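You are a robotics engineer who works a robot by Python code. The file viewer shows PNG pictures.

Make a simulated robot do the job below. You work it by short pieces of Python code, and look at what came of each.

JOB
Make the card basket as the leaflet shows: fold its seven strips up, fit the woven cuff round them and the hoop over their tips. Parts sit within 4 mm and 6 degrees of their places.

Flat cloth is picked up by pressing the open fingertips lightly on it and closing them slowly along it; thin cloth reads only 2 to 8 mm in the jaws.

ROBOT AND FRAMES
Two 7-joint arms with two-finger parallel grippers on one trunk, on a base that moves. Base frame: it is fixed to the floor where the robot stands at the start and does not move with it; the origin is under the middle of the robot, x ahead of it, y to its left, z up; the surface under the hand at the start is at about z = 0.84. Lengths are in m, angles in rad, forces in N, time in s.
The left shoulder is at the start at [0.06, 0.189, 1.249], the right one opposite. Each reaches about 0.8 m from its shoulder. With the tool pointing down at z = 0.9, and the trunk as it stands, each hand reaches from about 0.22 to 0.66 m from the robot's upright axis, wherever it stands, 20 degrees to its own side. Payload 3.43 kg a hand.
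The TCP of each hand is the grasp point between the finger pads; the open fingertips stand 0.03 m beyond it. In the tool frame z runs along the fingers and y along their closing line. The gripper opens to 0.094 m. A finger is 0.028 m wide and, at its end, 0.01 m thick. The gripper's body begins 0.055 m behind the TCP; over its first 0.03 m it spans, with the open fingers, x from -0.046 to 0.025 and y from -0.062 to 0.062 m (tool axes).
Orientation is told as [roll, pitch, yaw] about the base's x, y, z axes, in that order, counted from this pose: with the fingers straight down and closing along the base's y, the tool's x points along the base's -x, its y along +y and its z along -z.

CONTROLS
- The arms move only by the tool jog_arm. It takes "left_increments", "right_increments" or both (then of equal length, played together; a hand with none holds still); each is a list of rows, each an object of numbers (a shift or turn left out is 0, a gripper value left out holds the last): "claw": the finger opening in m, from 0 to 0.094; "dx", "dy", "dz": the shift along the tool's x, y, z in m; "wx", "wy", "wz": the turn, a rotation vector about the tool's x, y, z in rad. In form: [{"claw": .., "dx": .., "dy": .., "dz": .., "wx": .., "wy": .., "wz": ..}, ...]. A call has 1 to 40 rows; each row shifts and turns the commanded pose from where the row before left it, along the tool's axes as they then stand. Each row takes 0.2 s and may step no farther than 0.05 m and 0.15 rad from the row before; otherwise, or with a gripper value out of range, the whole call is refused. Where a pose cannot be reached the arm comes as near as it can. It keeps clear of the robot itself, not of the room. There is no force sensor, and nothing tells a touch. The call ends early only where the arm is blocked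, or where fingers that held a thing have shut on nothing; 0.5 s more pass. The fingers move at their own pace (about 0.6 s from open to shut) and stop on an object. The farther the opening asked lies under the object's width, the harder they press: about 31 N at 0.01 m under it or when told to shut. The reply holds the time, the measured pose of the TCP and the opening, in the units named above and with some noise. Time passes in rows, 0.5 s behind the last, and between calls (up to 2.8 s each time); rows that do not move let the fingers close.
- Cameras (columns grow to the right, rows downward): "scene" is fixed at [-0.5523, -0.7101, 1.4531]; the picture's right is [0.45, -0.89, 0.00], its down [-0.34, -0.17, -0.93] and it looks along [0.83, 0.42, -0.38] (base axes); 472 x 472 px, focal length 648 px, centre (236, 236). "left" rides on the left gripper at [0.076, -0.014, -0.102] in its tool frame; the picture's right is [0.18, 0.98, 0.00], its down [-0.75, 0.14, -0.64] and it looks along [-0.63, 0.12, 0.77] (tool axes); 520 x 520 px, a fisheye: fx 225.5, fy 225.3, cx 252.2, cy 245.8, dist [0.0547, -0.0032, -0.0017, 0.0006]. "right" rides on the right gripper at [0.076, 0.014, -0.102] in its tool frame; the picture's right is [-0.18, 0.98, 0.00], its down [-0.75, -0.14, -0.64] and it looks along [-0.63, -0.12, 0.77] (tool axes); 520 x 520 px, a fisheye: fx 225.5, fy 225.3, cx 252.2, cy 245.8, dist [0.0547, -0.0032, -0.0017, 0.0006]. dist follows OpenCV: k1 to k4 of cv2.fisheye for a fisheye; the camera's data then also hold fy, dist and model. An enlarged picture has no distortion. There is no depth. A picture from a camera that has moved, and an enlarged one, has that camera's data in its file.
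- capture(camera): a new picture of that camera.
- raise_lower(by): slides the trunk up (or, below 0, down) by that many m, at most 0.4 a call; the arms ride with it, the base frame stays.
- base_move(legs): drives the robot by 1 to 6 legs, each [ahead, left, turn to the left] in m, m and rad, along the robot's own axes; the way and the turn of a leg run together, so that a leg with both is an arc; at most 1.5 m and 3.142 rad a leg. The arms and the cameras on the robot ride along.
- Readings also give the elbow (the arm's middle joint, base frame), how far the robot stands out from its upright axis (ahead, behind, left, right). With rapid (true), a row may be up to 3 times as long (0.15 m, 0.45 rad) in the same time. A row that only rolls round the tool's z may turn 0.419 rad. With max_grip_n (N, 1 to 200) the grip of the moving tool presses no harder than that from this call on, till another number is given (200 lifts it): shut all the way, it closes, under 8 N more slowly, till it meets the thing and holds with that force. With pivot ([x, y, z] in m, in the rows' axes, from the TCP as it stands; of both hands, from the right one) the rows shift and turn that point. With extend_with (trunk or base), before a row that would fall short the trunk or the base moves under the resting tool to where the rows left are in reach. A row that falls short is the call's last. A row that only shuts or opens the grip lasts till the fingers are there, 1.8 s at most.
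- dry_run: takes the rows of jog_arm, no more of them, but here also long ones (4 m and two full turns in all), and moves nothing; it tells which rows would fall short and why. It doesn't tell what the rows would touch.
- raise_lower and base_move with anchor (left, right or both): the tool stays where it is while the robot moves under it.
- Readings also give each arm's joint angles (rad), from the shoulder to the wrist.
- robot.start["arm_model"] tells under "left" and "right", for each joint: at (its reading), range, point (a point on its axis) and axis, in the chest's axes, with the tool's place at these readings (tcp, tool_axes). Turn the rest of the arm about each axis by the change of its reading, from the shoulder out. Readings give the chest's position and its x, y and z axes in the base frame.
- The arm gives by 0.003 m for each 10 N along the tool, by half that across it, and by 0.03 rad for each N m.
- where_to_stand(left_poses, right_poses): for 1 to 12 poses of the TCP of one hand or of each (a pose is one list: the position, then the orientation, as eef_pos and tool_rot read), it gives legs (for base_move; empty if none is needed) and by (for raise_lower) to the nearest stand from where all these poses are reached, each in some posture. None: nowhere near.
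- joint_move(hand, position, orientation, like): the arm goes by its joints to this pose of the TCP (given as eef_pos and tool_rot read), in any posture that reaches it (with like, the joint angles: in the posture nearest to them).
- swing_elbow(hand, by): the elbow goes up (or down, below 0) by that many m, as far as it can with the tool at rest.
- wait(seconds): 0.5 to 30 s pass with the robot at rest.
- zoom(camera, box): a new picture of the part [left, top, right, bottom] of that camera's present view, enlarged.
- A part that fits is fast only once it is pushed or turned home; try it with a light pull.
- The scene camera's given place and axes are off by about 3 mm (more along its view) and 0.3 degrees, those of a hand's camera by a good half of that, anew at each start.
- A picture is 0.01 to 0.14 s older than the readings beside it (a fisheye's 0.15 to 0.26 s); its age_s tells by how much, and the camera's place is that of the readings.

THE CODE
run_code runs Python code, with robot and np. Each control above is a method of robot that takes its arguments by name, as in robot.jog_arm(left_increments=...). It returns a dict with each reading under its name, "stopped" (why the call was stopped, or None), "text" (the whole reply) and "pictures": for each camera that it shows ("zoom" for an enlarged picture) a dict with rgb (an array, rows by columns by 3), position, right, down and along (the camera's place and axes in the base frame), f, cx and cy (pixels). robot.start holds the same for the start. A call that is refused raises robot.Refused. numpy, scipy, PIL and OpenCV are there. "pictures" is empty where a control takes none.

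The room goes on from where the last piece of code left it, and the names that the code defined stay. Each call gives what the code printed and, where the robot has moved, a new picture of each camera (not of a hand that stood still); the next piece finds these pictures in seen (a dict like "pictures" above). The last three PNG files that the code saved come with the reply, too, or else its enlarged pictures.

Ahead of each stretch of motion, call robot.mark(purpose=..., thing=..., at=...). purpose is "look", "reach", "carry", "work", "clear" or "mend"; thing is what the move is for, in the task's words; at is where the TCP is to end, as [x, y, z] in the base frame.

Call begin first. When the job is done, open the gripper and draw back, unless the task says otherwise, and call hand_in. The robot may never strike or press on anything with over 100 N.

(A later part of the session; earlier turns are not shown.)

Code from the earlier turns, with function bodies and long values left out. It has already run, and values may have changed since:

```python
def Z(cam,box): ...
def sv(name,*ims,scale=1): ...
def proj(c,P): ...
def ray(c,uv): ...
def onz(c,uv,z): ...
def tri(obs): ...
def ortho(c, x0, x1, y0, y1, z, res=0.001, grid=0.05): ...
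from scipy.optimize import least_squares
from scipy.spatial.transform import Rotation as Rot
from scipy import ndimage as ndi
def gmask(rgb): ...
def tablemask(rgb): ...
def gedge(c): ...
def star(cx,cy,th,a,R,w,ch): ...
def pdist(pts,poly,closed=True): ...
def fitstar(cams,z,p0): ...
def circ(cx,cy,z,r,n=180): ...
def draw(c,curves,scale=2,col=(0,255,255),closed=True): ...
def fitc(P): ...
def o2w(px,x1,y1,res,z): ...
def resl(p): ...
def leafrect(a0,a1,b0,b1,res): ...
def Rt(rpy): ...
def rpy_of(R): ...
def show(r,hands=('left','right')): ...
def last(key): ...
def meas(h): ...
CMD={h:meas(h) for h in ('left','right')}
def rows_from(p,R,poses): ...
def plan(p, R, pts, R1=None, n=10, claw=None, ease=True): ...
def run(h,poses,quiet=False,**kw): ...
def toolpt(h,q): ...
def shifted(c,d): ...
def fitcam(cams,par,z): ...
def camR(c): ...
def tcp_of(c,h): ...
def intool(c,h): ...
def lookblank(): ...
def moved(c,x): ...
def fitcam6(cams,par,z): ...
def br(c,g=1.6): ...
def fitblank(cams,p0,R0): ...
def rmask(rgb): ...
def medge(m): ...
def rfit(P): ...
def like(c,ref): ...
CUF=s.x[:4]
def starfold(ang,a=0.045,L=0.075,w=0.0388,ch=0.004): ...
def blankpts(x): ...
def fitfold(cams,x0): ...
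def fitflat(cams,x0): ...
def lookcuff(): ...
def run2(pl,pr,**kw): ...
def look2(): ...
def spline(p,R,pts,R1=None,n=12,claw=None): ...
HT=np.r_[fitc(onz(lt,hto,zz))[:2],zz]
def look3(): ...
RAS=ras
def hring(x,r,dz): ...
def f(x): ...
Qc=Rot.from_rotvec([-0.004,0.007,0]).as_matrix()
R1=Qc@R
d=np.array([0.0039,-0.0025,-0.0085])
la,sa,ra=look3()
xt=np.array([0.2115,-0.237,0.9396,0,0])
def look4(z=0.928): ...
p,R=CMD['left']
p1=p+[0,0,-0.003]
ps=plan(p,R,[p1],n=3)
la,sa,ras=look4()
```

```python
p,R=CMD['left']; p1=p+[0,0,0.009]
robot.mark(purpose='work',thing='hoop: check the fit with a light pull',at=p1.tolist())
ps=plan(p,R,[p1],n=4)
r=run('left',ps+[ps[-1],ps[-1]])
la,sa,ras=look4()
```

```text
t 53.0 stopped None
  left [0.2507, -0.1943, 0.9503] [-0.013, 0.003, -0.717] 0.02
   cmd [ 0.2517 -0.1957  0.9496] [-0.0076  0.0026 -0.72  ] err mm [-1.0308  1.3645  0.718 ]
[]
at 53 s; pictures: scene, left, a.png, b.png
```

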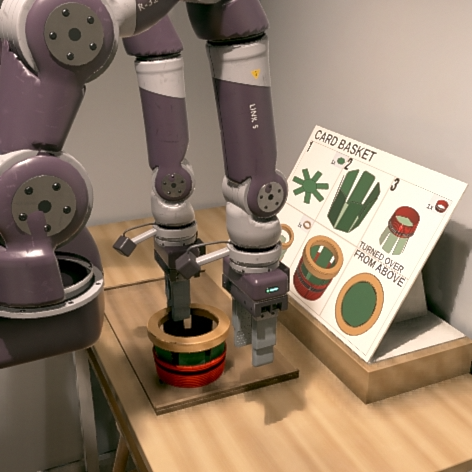

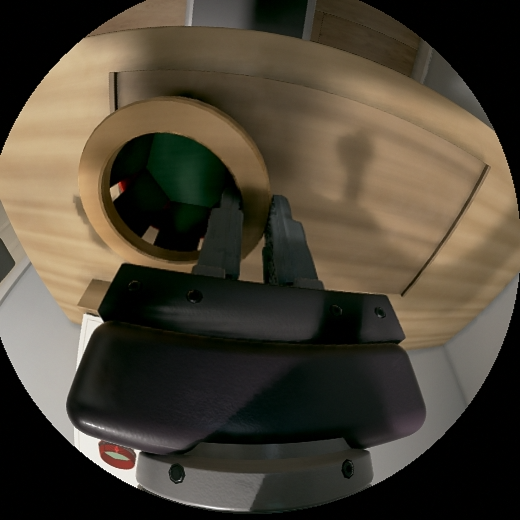

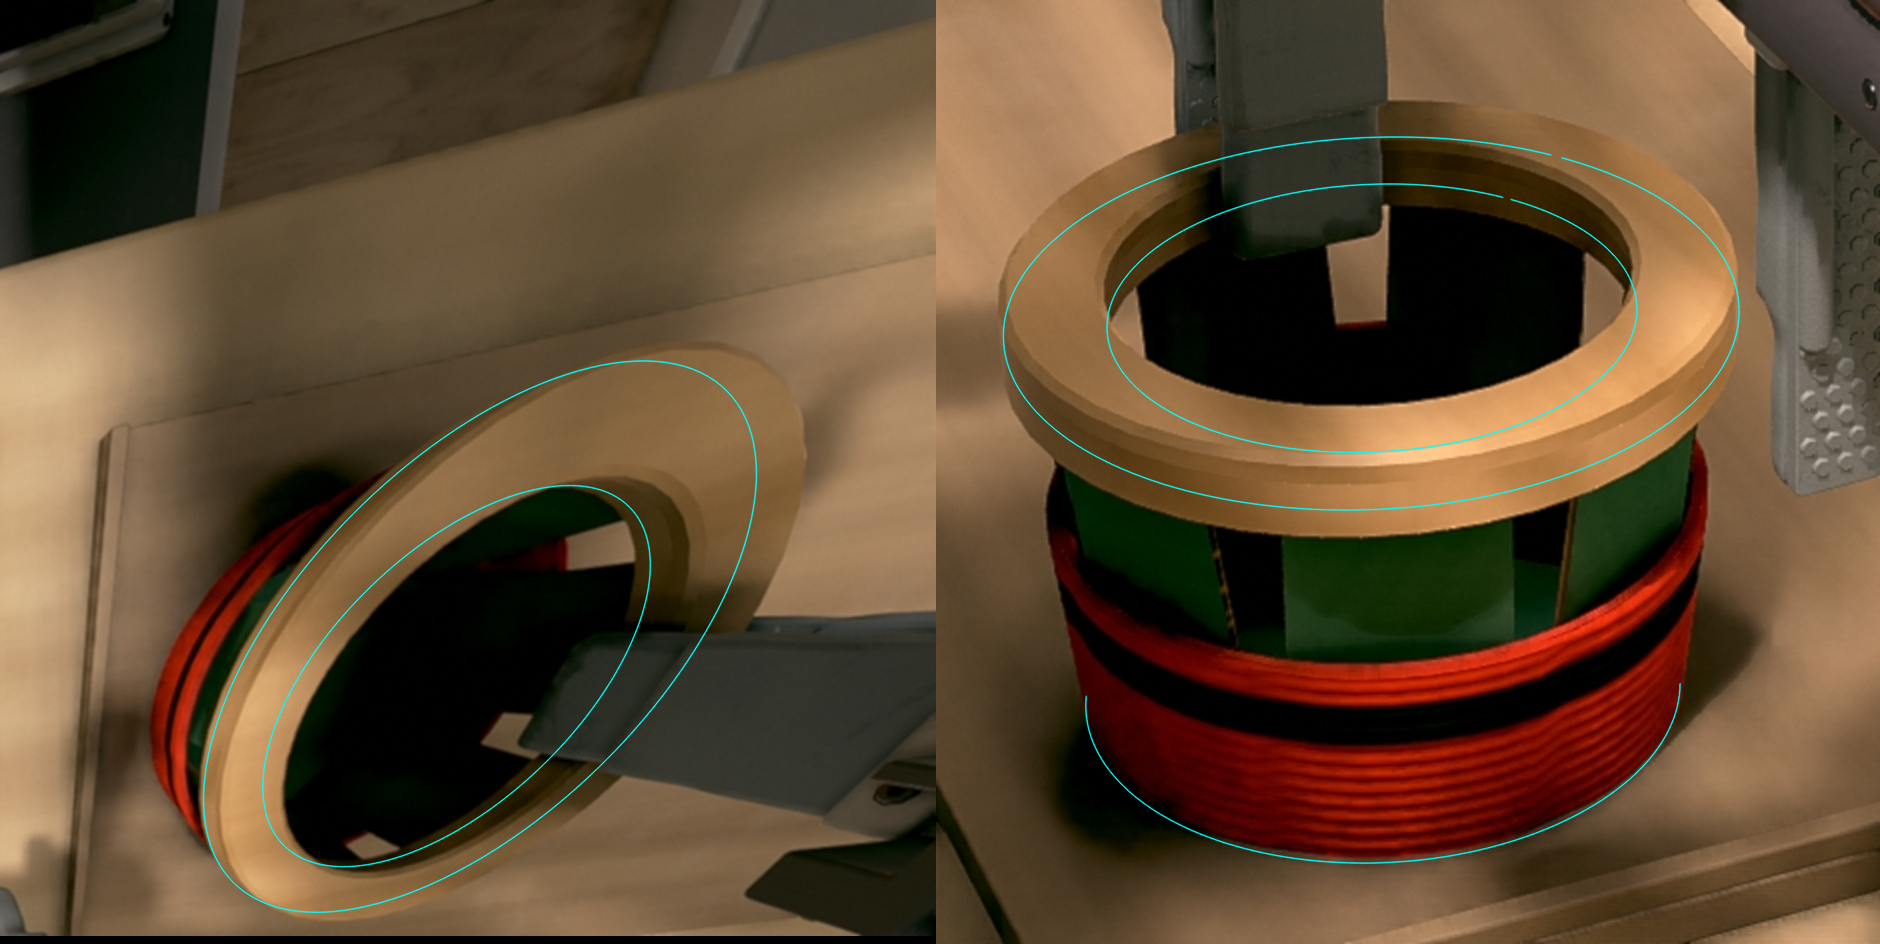

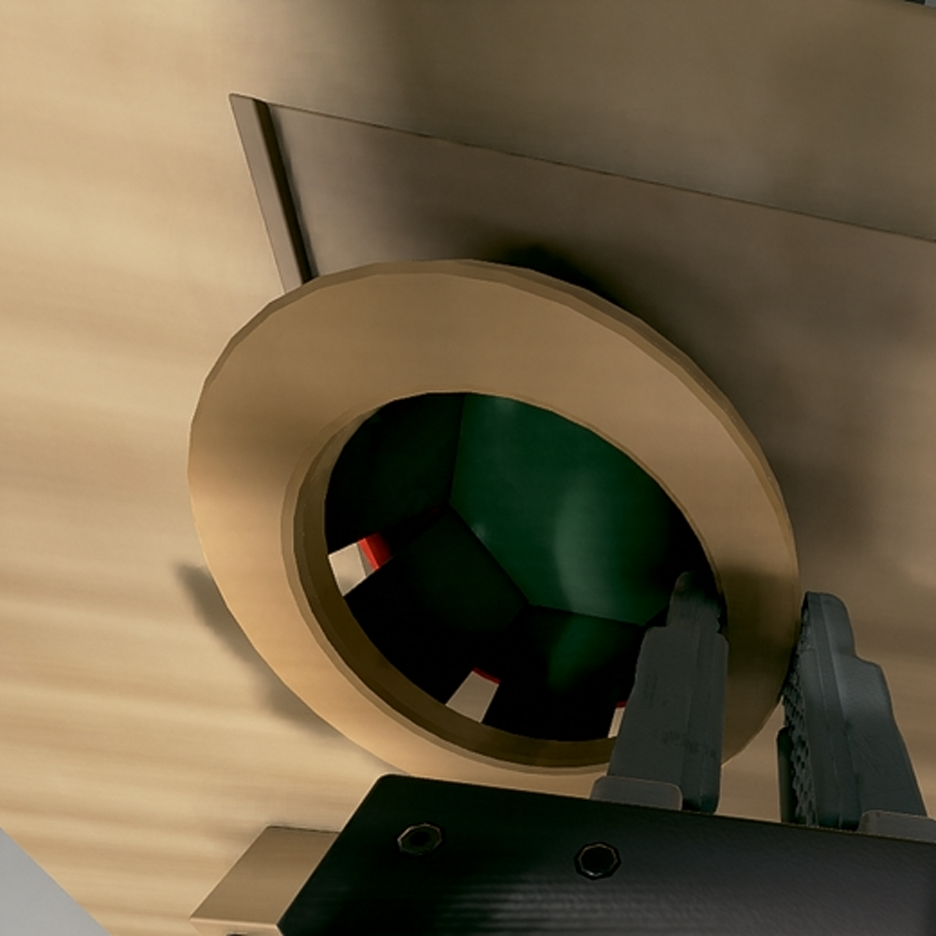

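```python
ro2=np.array([(700,341),(806,445),(780,372),(600,358)])/1.8; ri2=np.array([(690,550),(284,795),(610,480),(370,878),(340,680),(440,560)])/1.8
so2=(np.array([(998,297),(1737,270),(1360,467)])-[936,0])/2; st2=(np.array([(1420,101),(1360,453)])-[936,0])/2; si2=(np.array([(1103,288),(1635,268),(1420,153)])-[936,0])/2
def f(x): return np.r_[pdist(ro2,proj(ras,hring(x,0.0652,-0.0014)))*0.5,pdist(ri2,proj(ras,hring(x,0.047,-0.0014)))*0.5,pdist(so2,proj(sa,hring(x,0.0652,-0.0014))),pdist(st2,proj(sa,hring(x,0.0638,0))),pdist(si2,proj(sa,hring(x,0.047,-0.0014)))]
s=least_squares(f,[0.2115,-0.237,0.935,0,0],x_scale=0.001); xh=s.x; print(xh,np.abs(s.fun).max())
m=ndi.binary_fill_holes(ndi.binary_closing(rmask(sa['rgb']),iterations=2))
p,R=CMD['left']; tilt=np.clip(xh[3:5],-0.025,0.025)*0.8
R1=Rot.from_rotvec([-tilt[0],-tilt[1],0]).as_matrix()@R
up=p+R@HT+[0,0,0.9405-xh[2]]-R1@HT; dn=up+[0,0,0.9282-0.9405]; print(p,up,dn)
robot.mark(purpose='mend',thing='hoop: lift it clear and seat it on the tips again',at=dn.tolist())
ps=plan(p,R,[up],R1,n=3)+plan(up,R1,[dn],n=7)
r=run('left',ps+[ps[-1]])
la,sa,ras=look4(0.9287)
```

```text
[ 0.2134 -0.2353  0.9345  0.0044  0.0168] 4.062401409292531
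[ 0.2517 -0.1957  0.9496] [ 0.2515 -0.1956  0.9559] [ 0.2515 -0.1956  0.9436]
t 55.3 stopped None
  left [0.249, -0.1935, 0.9439] [-0.003, -0.01, -0.716] 0.02
   cmd [ 0.2515 -0.1956  0.9436] [-0.0014 -0.0098 -0.72  ] err mm [-2.4683  2.0957  0.3054]
[]
at 55 s; pictures: scene, left, a.png, b.png
```

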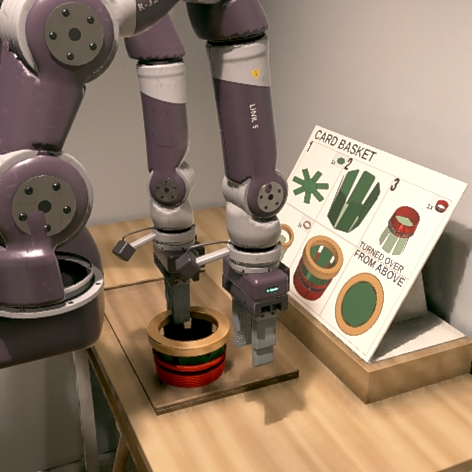

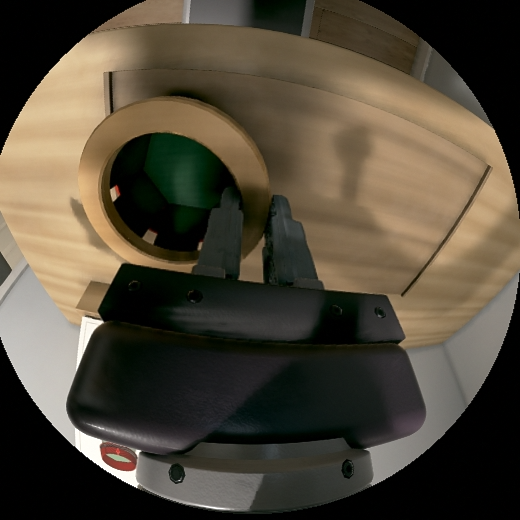

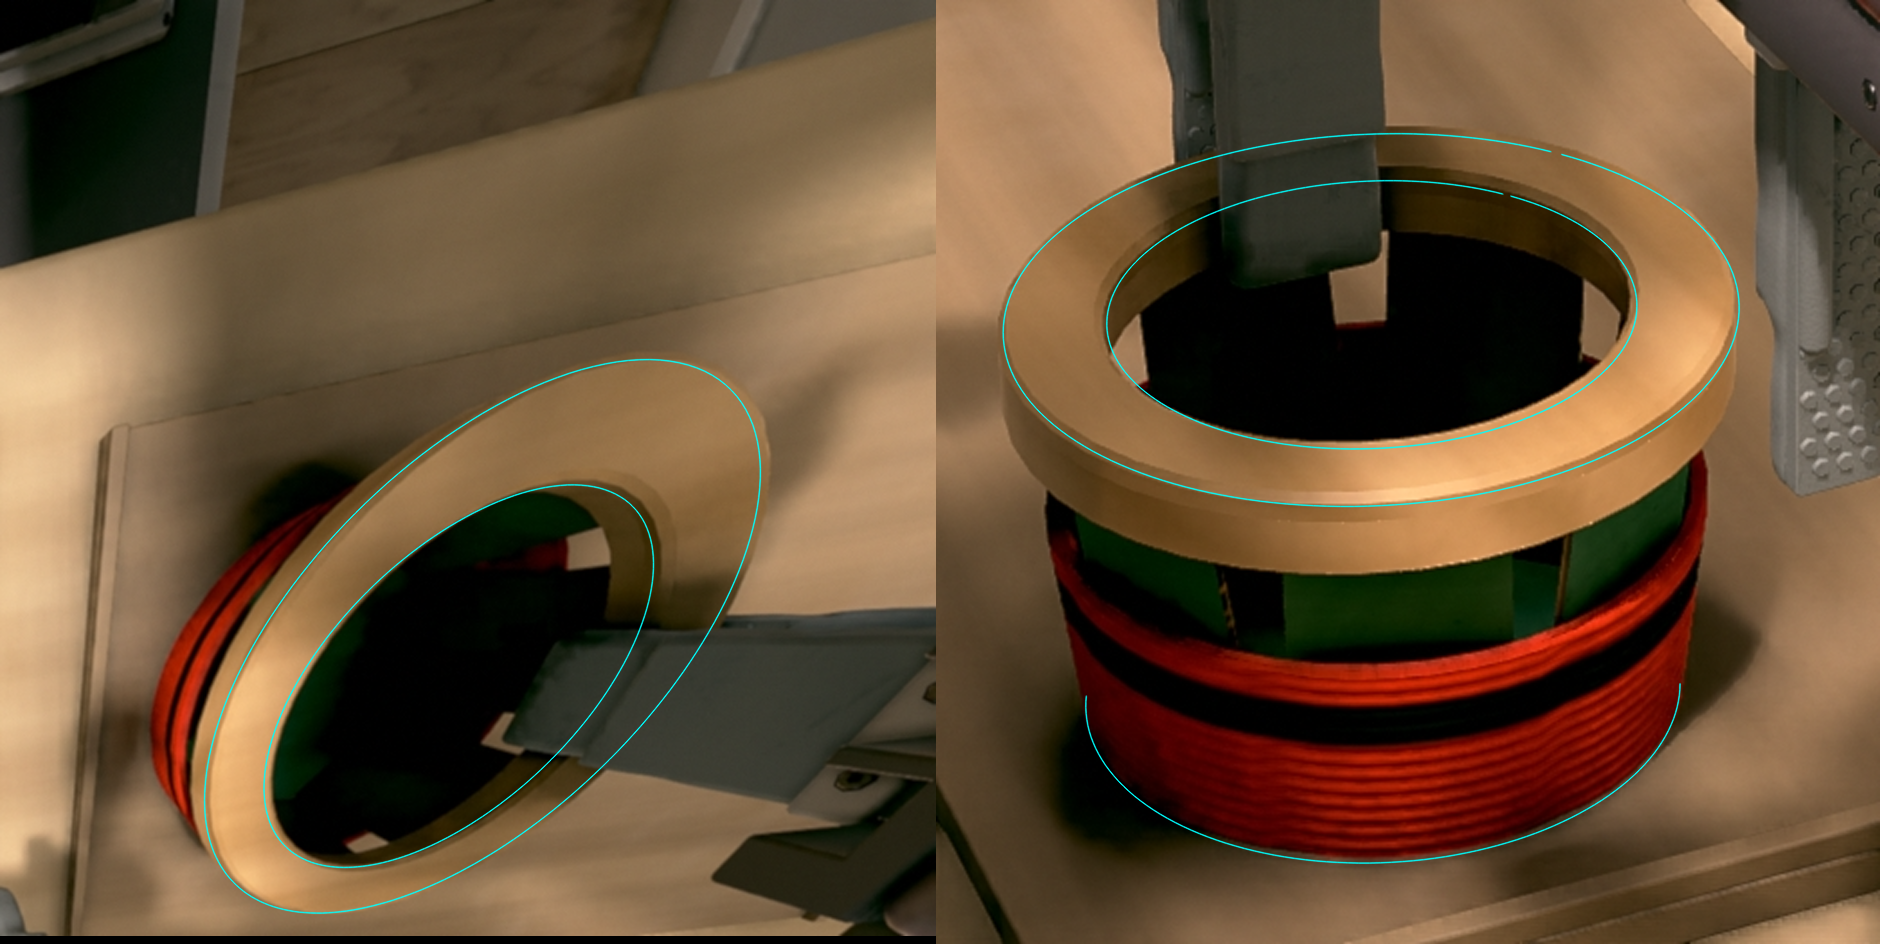

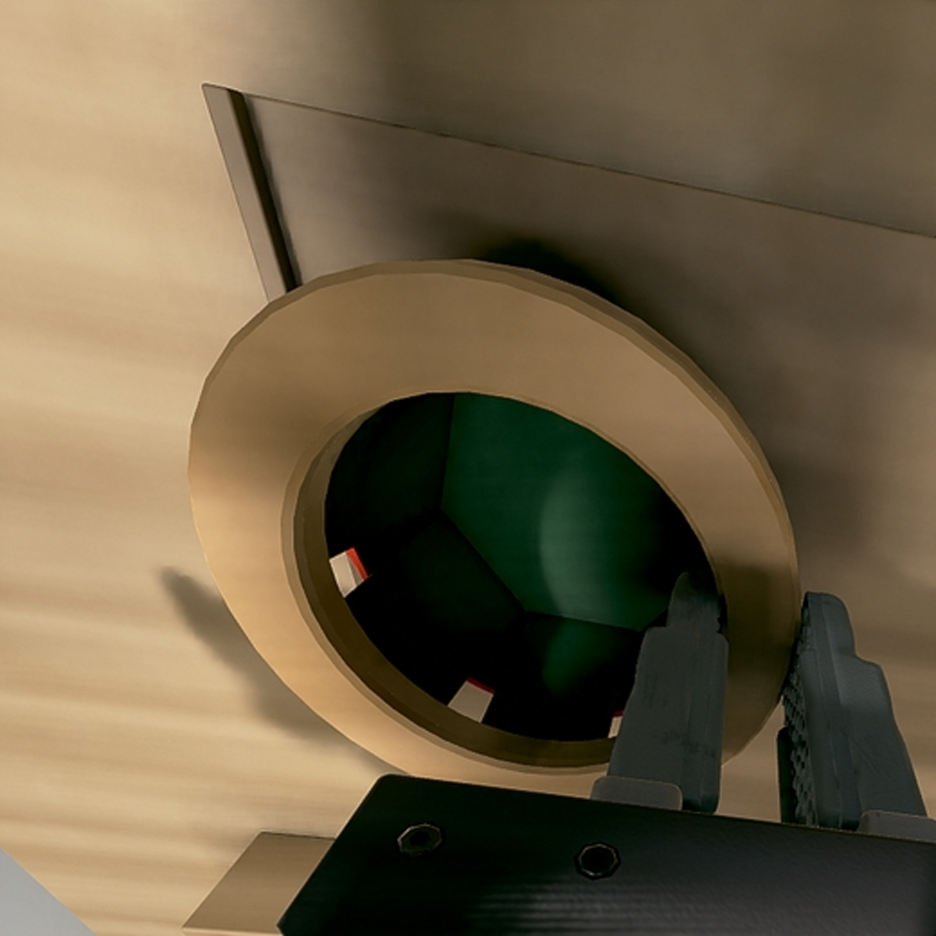

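```python
p,R=CMD['left']; GP,GR=p.copy(),R.copy()
cen=p+R@np.array([-0.0017,-0.055,0.018]); RL_=Rt([0.002,-0.001,-0.72]); cen[2]=0.963
robot.mark(purpose='reach',thing='top of the hoop, to press it home',at=cen.tolist())
ps=[(p,R,0.032)]+spline(p,R,[p+[0,0,0.02],(p+cen)/2+[0,0,0.018],cen],RL_,n=10)
ps=[(a,b,(0.094 if (i>4) else 0.032)) for i,(a,b,c) in enumerate(ps)]
print([(round(a[2],3),c) for a,b,c in ps])
r=run('left',ps+[ps[-1]])
la,sa,ras=look4(0.9287); la=Z('left',[130,90,380,340]); sv('b.png',la,scale=1.8)
```

```text
[(np.float64(0.944), 0.032), (np.float64(0.946), 0.032), (np.float64(0.953), 0.032), (np.float64(0.961), 0.032), (np.float64(0.966), 0.032), (np.float64(0.97), 0.094), (np.float64(0.971), 0.094), (np.float64(0.97), 0.094), (np.float64(0.967), 0.094), (np.float64(0.964), 0.094), (np.float64(0.963), 0.094)]
t 58.3 stopped None
  left [0.2149, -0.2368, 0.9631] [0.005, 0.001, -0.717] 0.0939
   cmd [ 0.2166 -0.2382  0.963 ] [ 0.002 -0.001 -0.72 ] err mm [-1.6942  1.3996  0.1   ]
[]
at 58 s; pictures: scene, left, a.png, b.png
```

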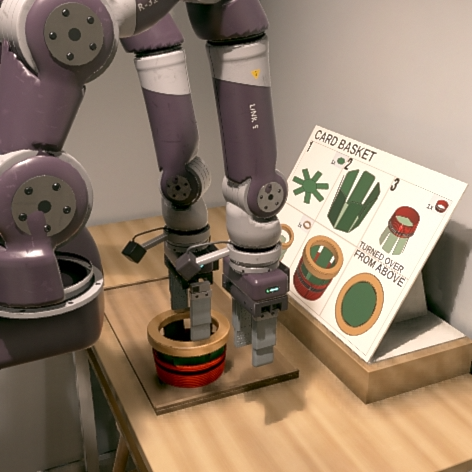

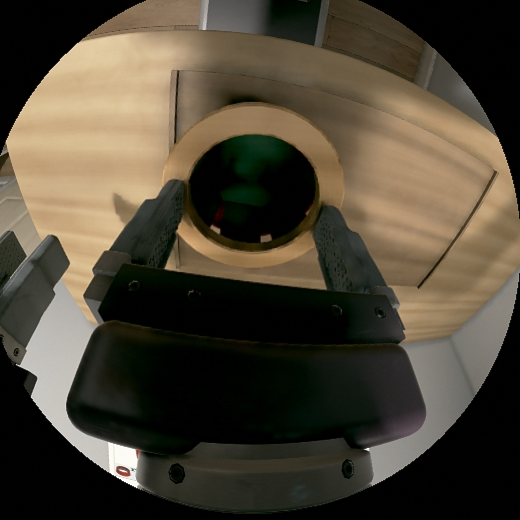

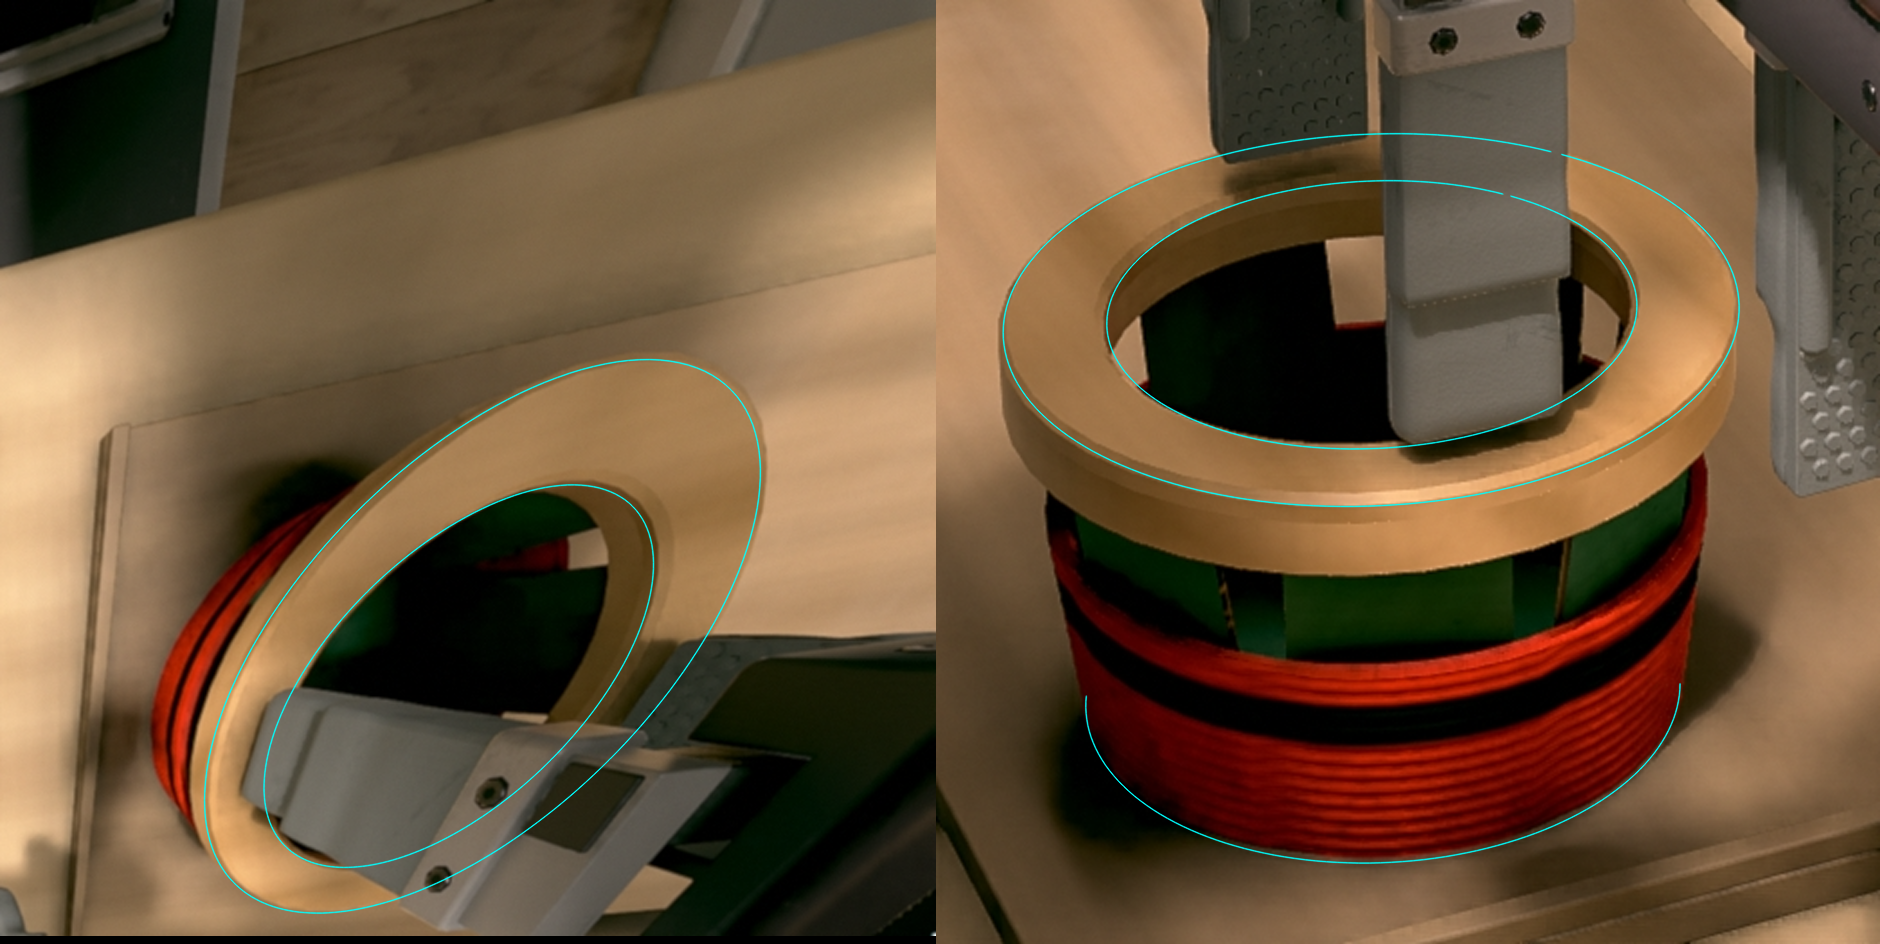

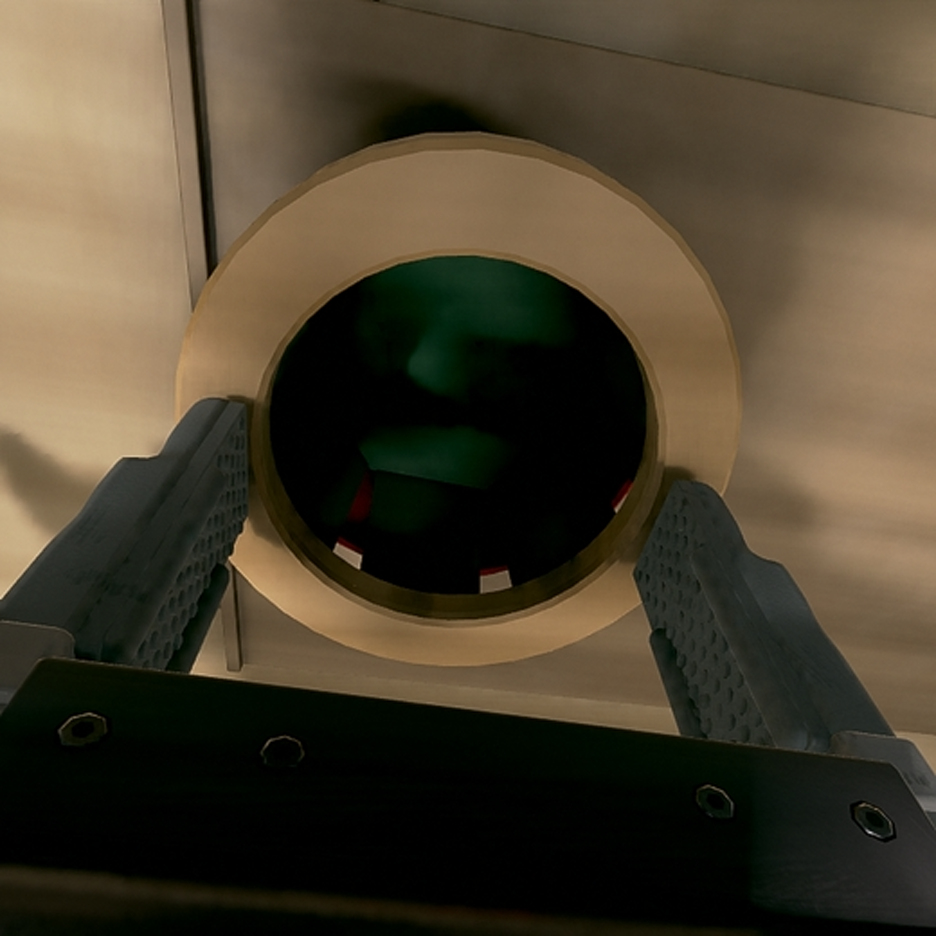

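```python
e=np.array([(181,380),(222,262),(322,178),(445,150),(565,168),(668,240),(731,360),(730,462),(450,666),(300,625),(590,635)])/1.8
h=fitc(onz(intool(la,'left'),e,0.034)); print(h)
p,R=CMD['left']; d=R@np.array([np.clip(h[0]+0.001,-0.004,0.004),np.clip(h[1]-0.001,-0.004,0.004),0]); p1=p+d; p1[2]=0.9525
robot.mark(purpose='work',thing='hoop: press home',at=[p1[0],p1[1],0.958])
ps=plan(p,R,[p+d+[0,0,-0.001],p1],n=6)
r=run('left',ps+[ps[-1],ps[-1]])
la,sa,ras=look4(0.9287); la=Z('left',[130,90,380,340]); sv('b.png',la,scale=1.8)
```

```text
[ 0.002  -0.      0.0633]
t 60.0 stopped None
  left [0.2128, -0.2359, 0.9594] [0.001, -0.005, -0.718] 0.0939
   cmd [ 0.2137 -0.237   0.9525] [ 0.002 -0.001 -0.72 ] err mm [-0.8745  1.1035  6.9   ]
[]
at 60 s; pictures: scene, left, a.png, b.png
```

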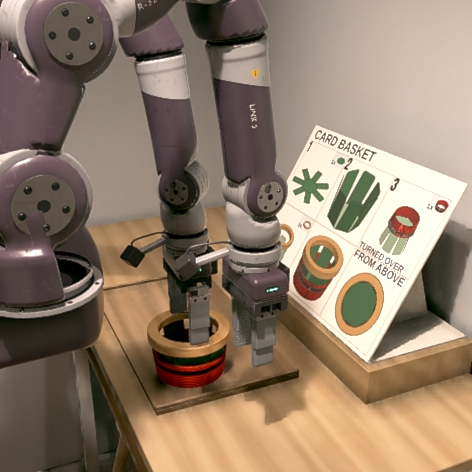

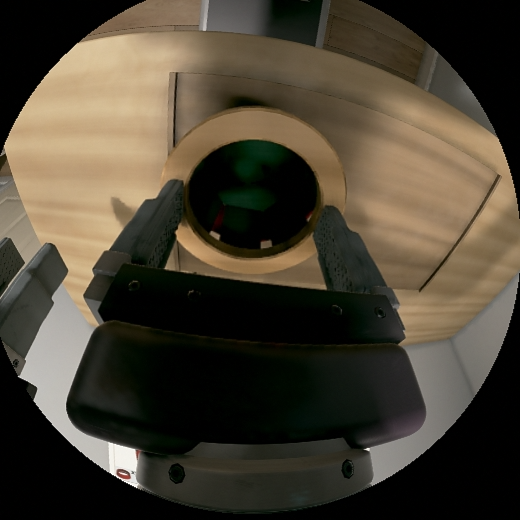

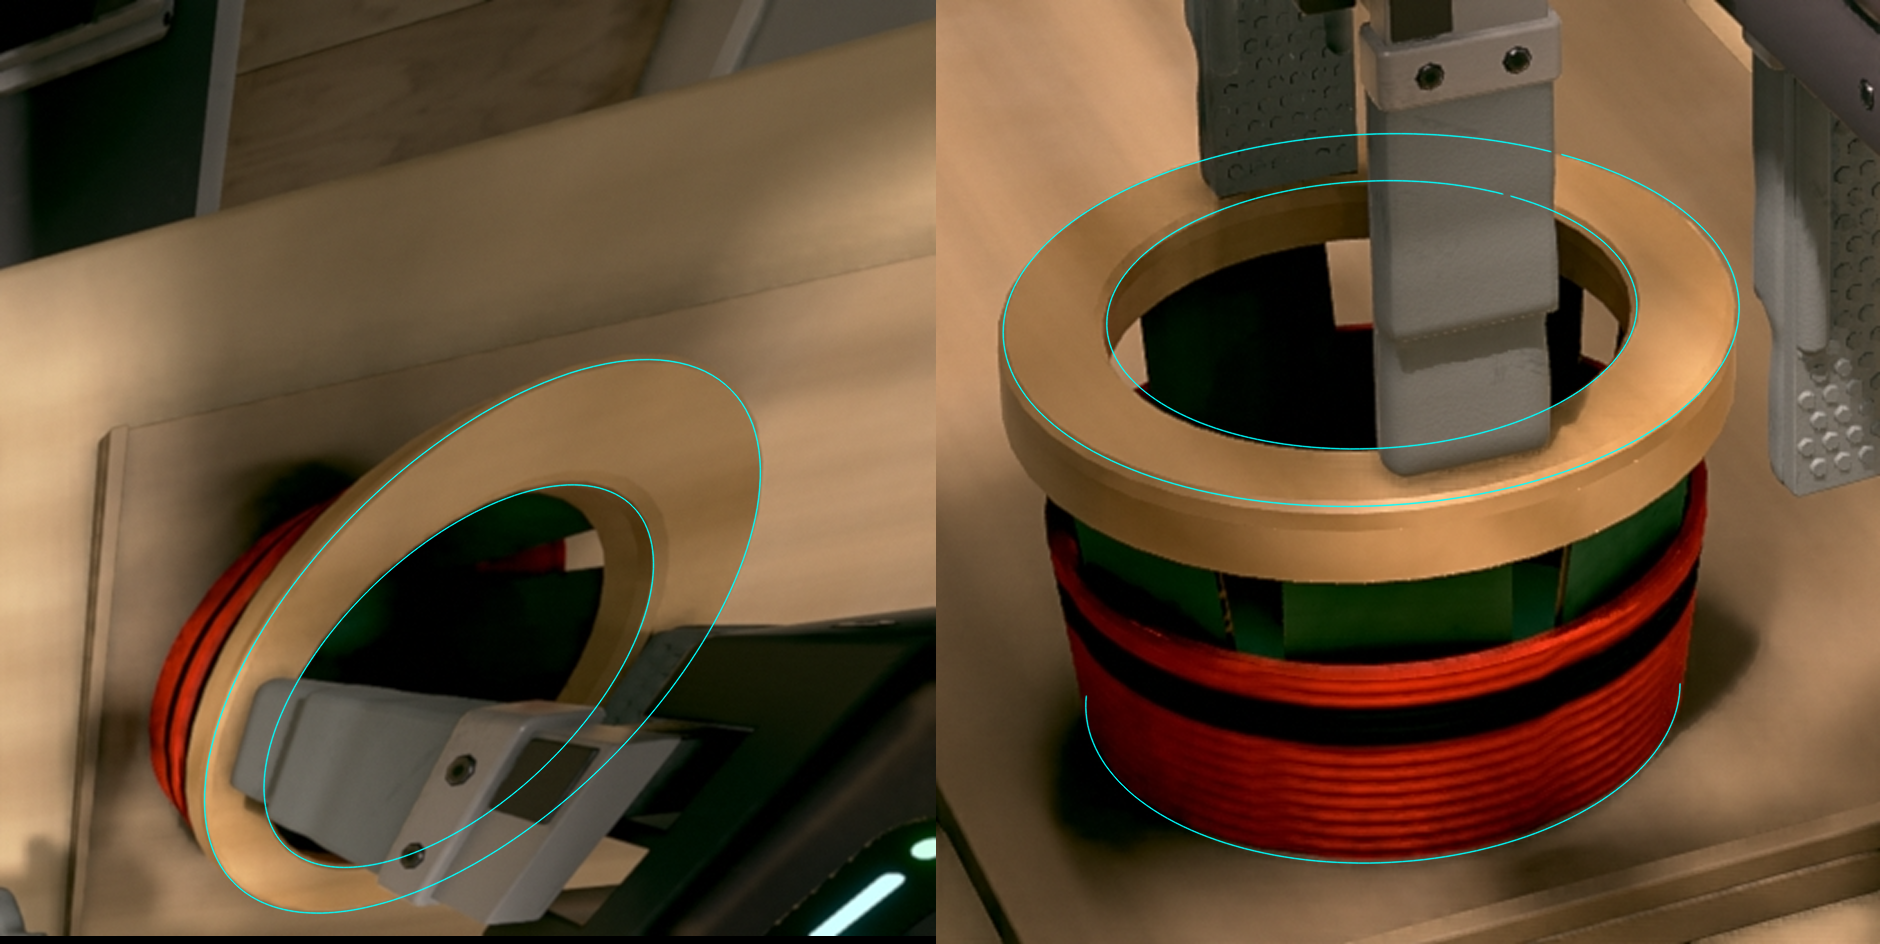

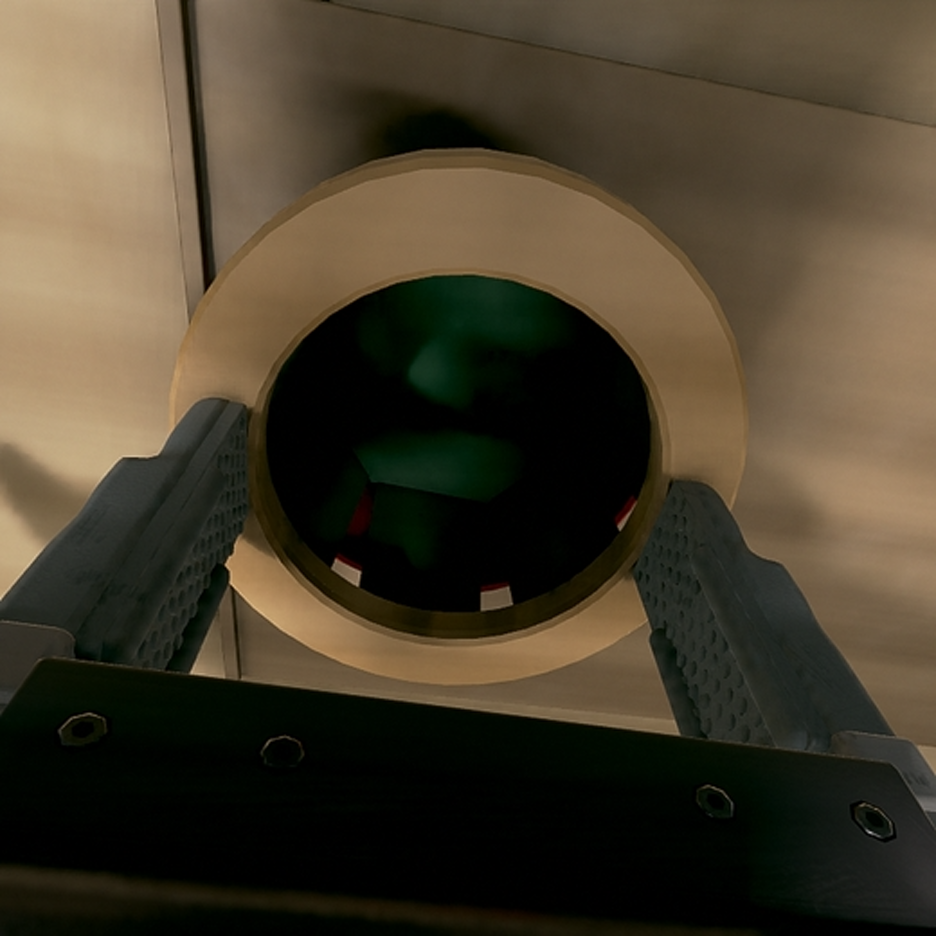

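```python
p,R=CMD['left']; g=p+R[:,1]*0.055; g[2]=0.944
robot.mark(purpose='reach',thing='hoop, to check its fit',at=g.tolist())
ps=spline(p,R,[[p[0]+0.001,p[1]+0.001,0.966],[(p[0]+g[0])/2,(p[1]+g[1])/2,0.972],[g[0]-0.001,g[1]-0.001,0.962],g],n=12)
ps=[(a,b,(0.036 if i>3 else None)) for i,(a,b,c) in enumerate(ps)]
r=run('left',ps+[ps[-1]])
la,sa,ras=look4(0.9287)
```

```text
t 63.1 stopped None
  left [0.2485, -0.1952, 0.9455] [0.001, 0.003, -0.721] 0.0611
   cmd [ 0.2499 -0.1957  0.944 ] [ 0.002 -0.001 -0.72 ] err mm [-1.4405  0.4541  1.5   ]
[]
at 63 s; pictures: scene, left, a.png, b.png
```

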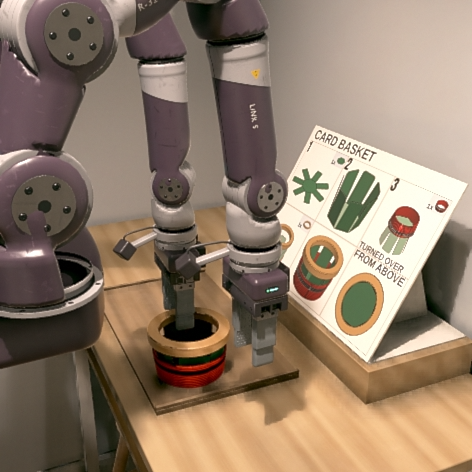

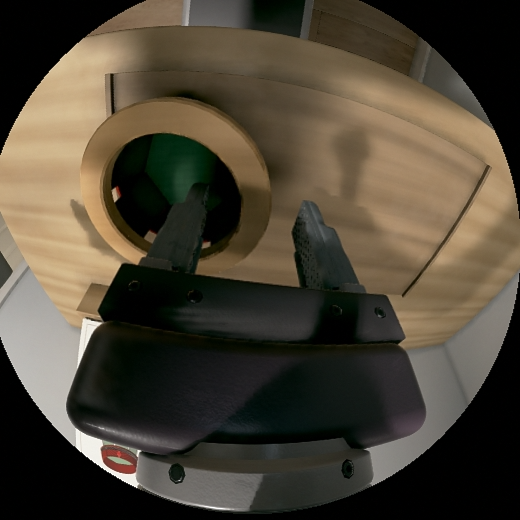

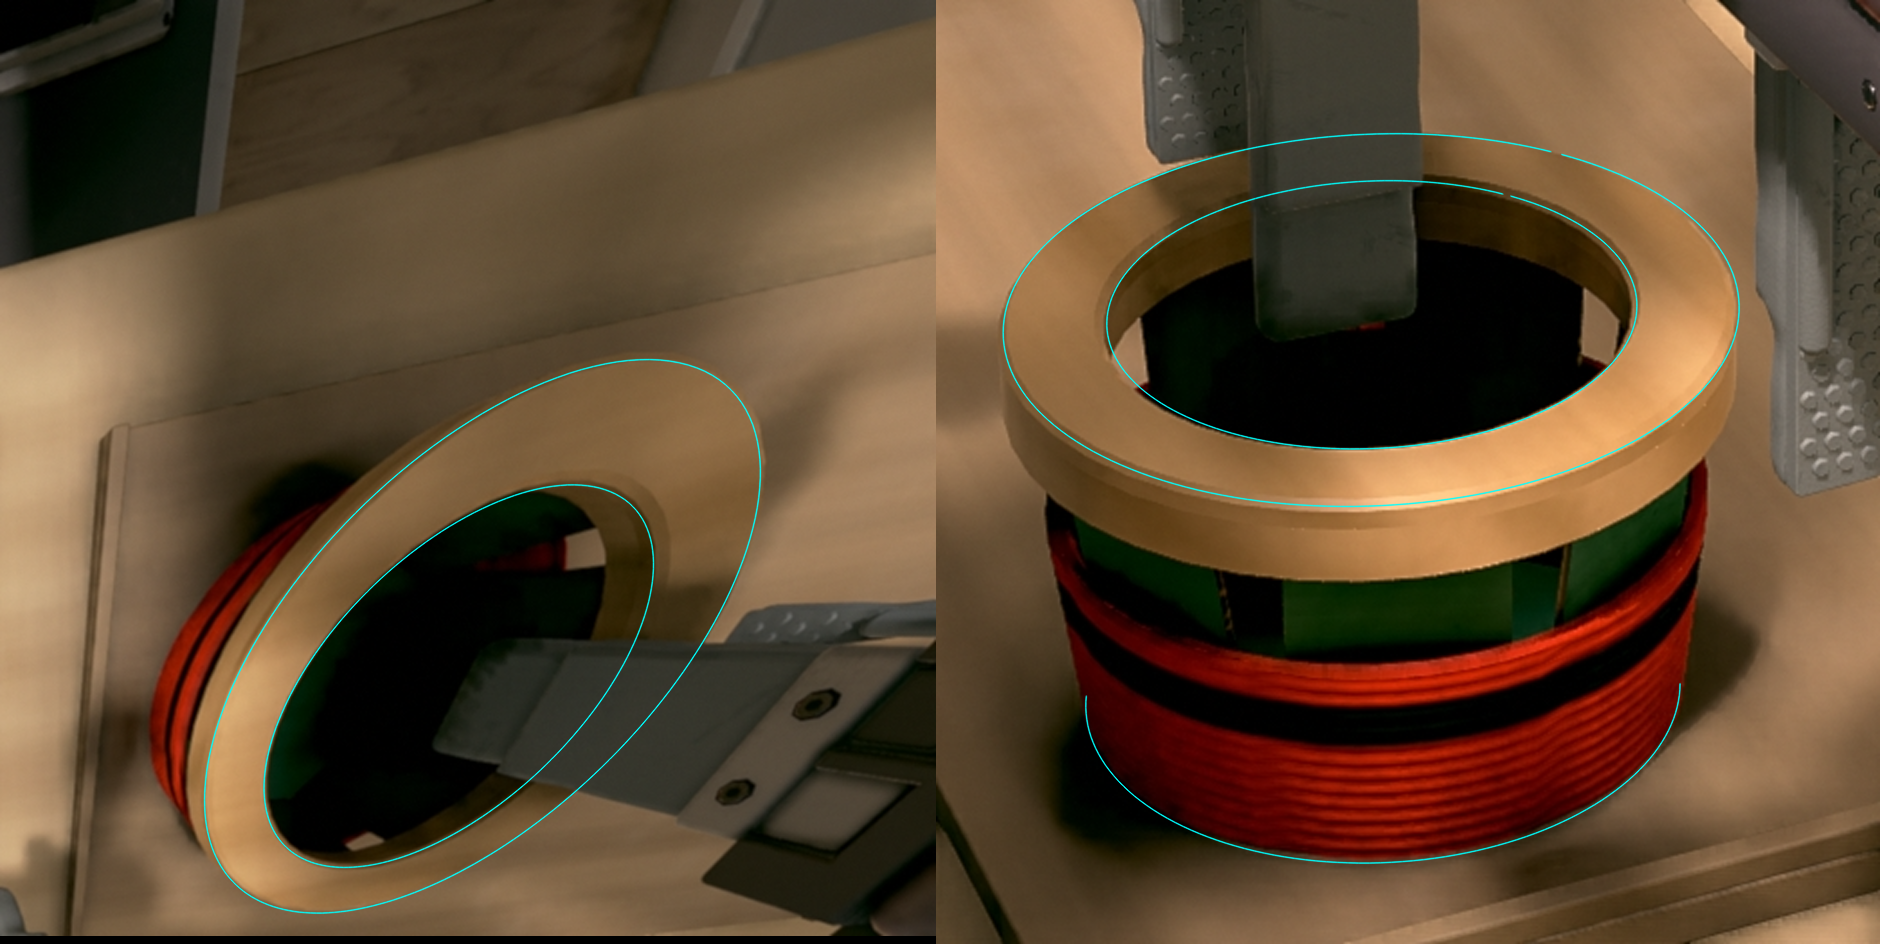

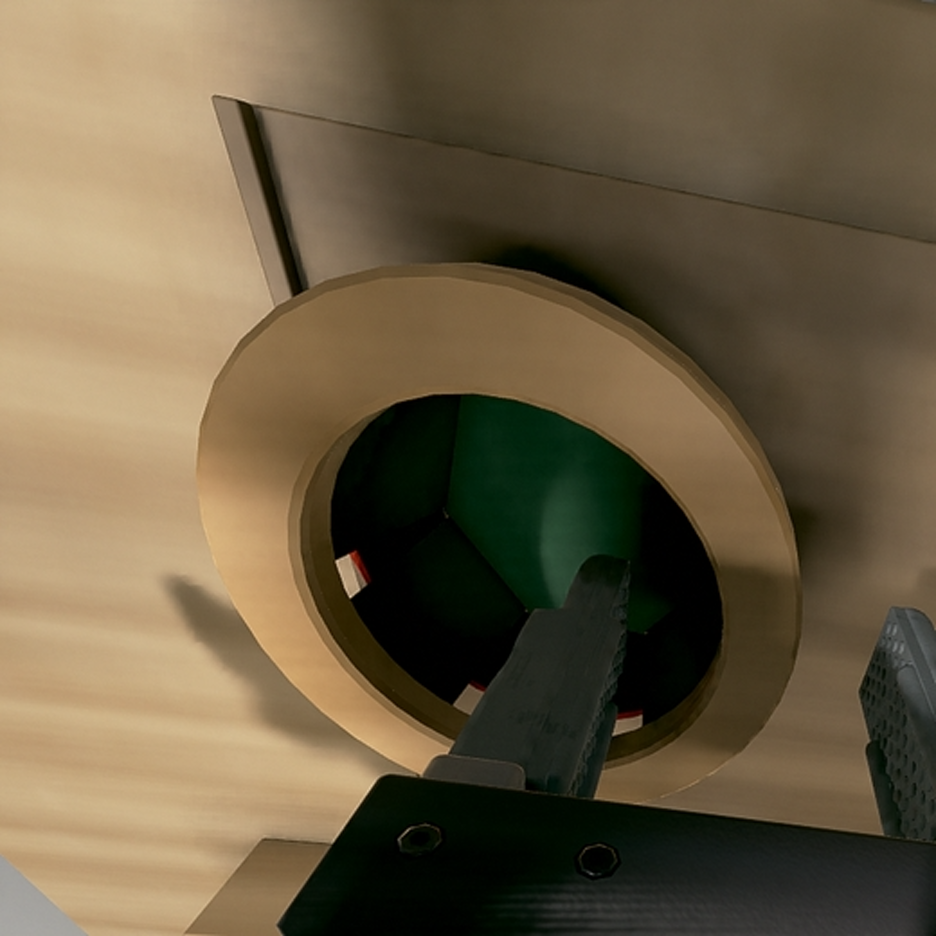

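```python
p,R=CMD['left']; sa_pre=sa; SEAT=(p.copy(),R.copy())
r=run('left',[(p,R,0.030),(p,R,0.018),(p,R,0.018)],max_grip_n=6)
if r['left_gripper_width']>0.0215: r=robot.wait(seconds=0.5); show(r,('left',))
if 0.019<r['left_gripper_width']<0.0215:
    p1=p+[0,0,0.005]
    robot.mark(purpose='work',thing='hoop: check the fit with a light pull',at=p1.tolist())
    ps=plan(p,R,[p1],n=4); r=run('left',ps+[ps[-1],ps[-1]])
la,sa,ras=look4(0.9287)
```

```text
t 66.0 stopped None
  left [0.2476, -0.1938, 0.9467] [0.001, 0.001, -0.721] 0.0199
   cmd [ 0.2499 -0.1957  0.944 ] [ 0.002 -0.001 -0.72 ] err mm [-2.3405  1.8541  2.7   ]
[]
t 67.3 stopped None
  left [0.2491, -0.1936, 0.9502] [0.001, 0.003, -0.721] 0.0199
   cmd [ 0.2499 -0.1957  0.949 ] [ 0.002 -0.001 -0.72 ] err mm [-0.8405  2.0541  1.2   ]
[]
at 67 s; pictures: scene, left, a.png, b.png
```

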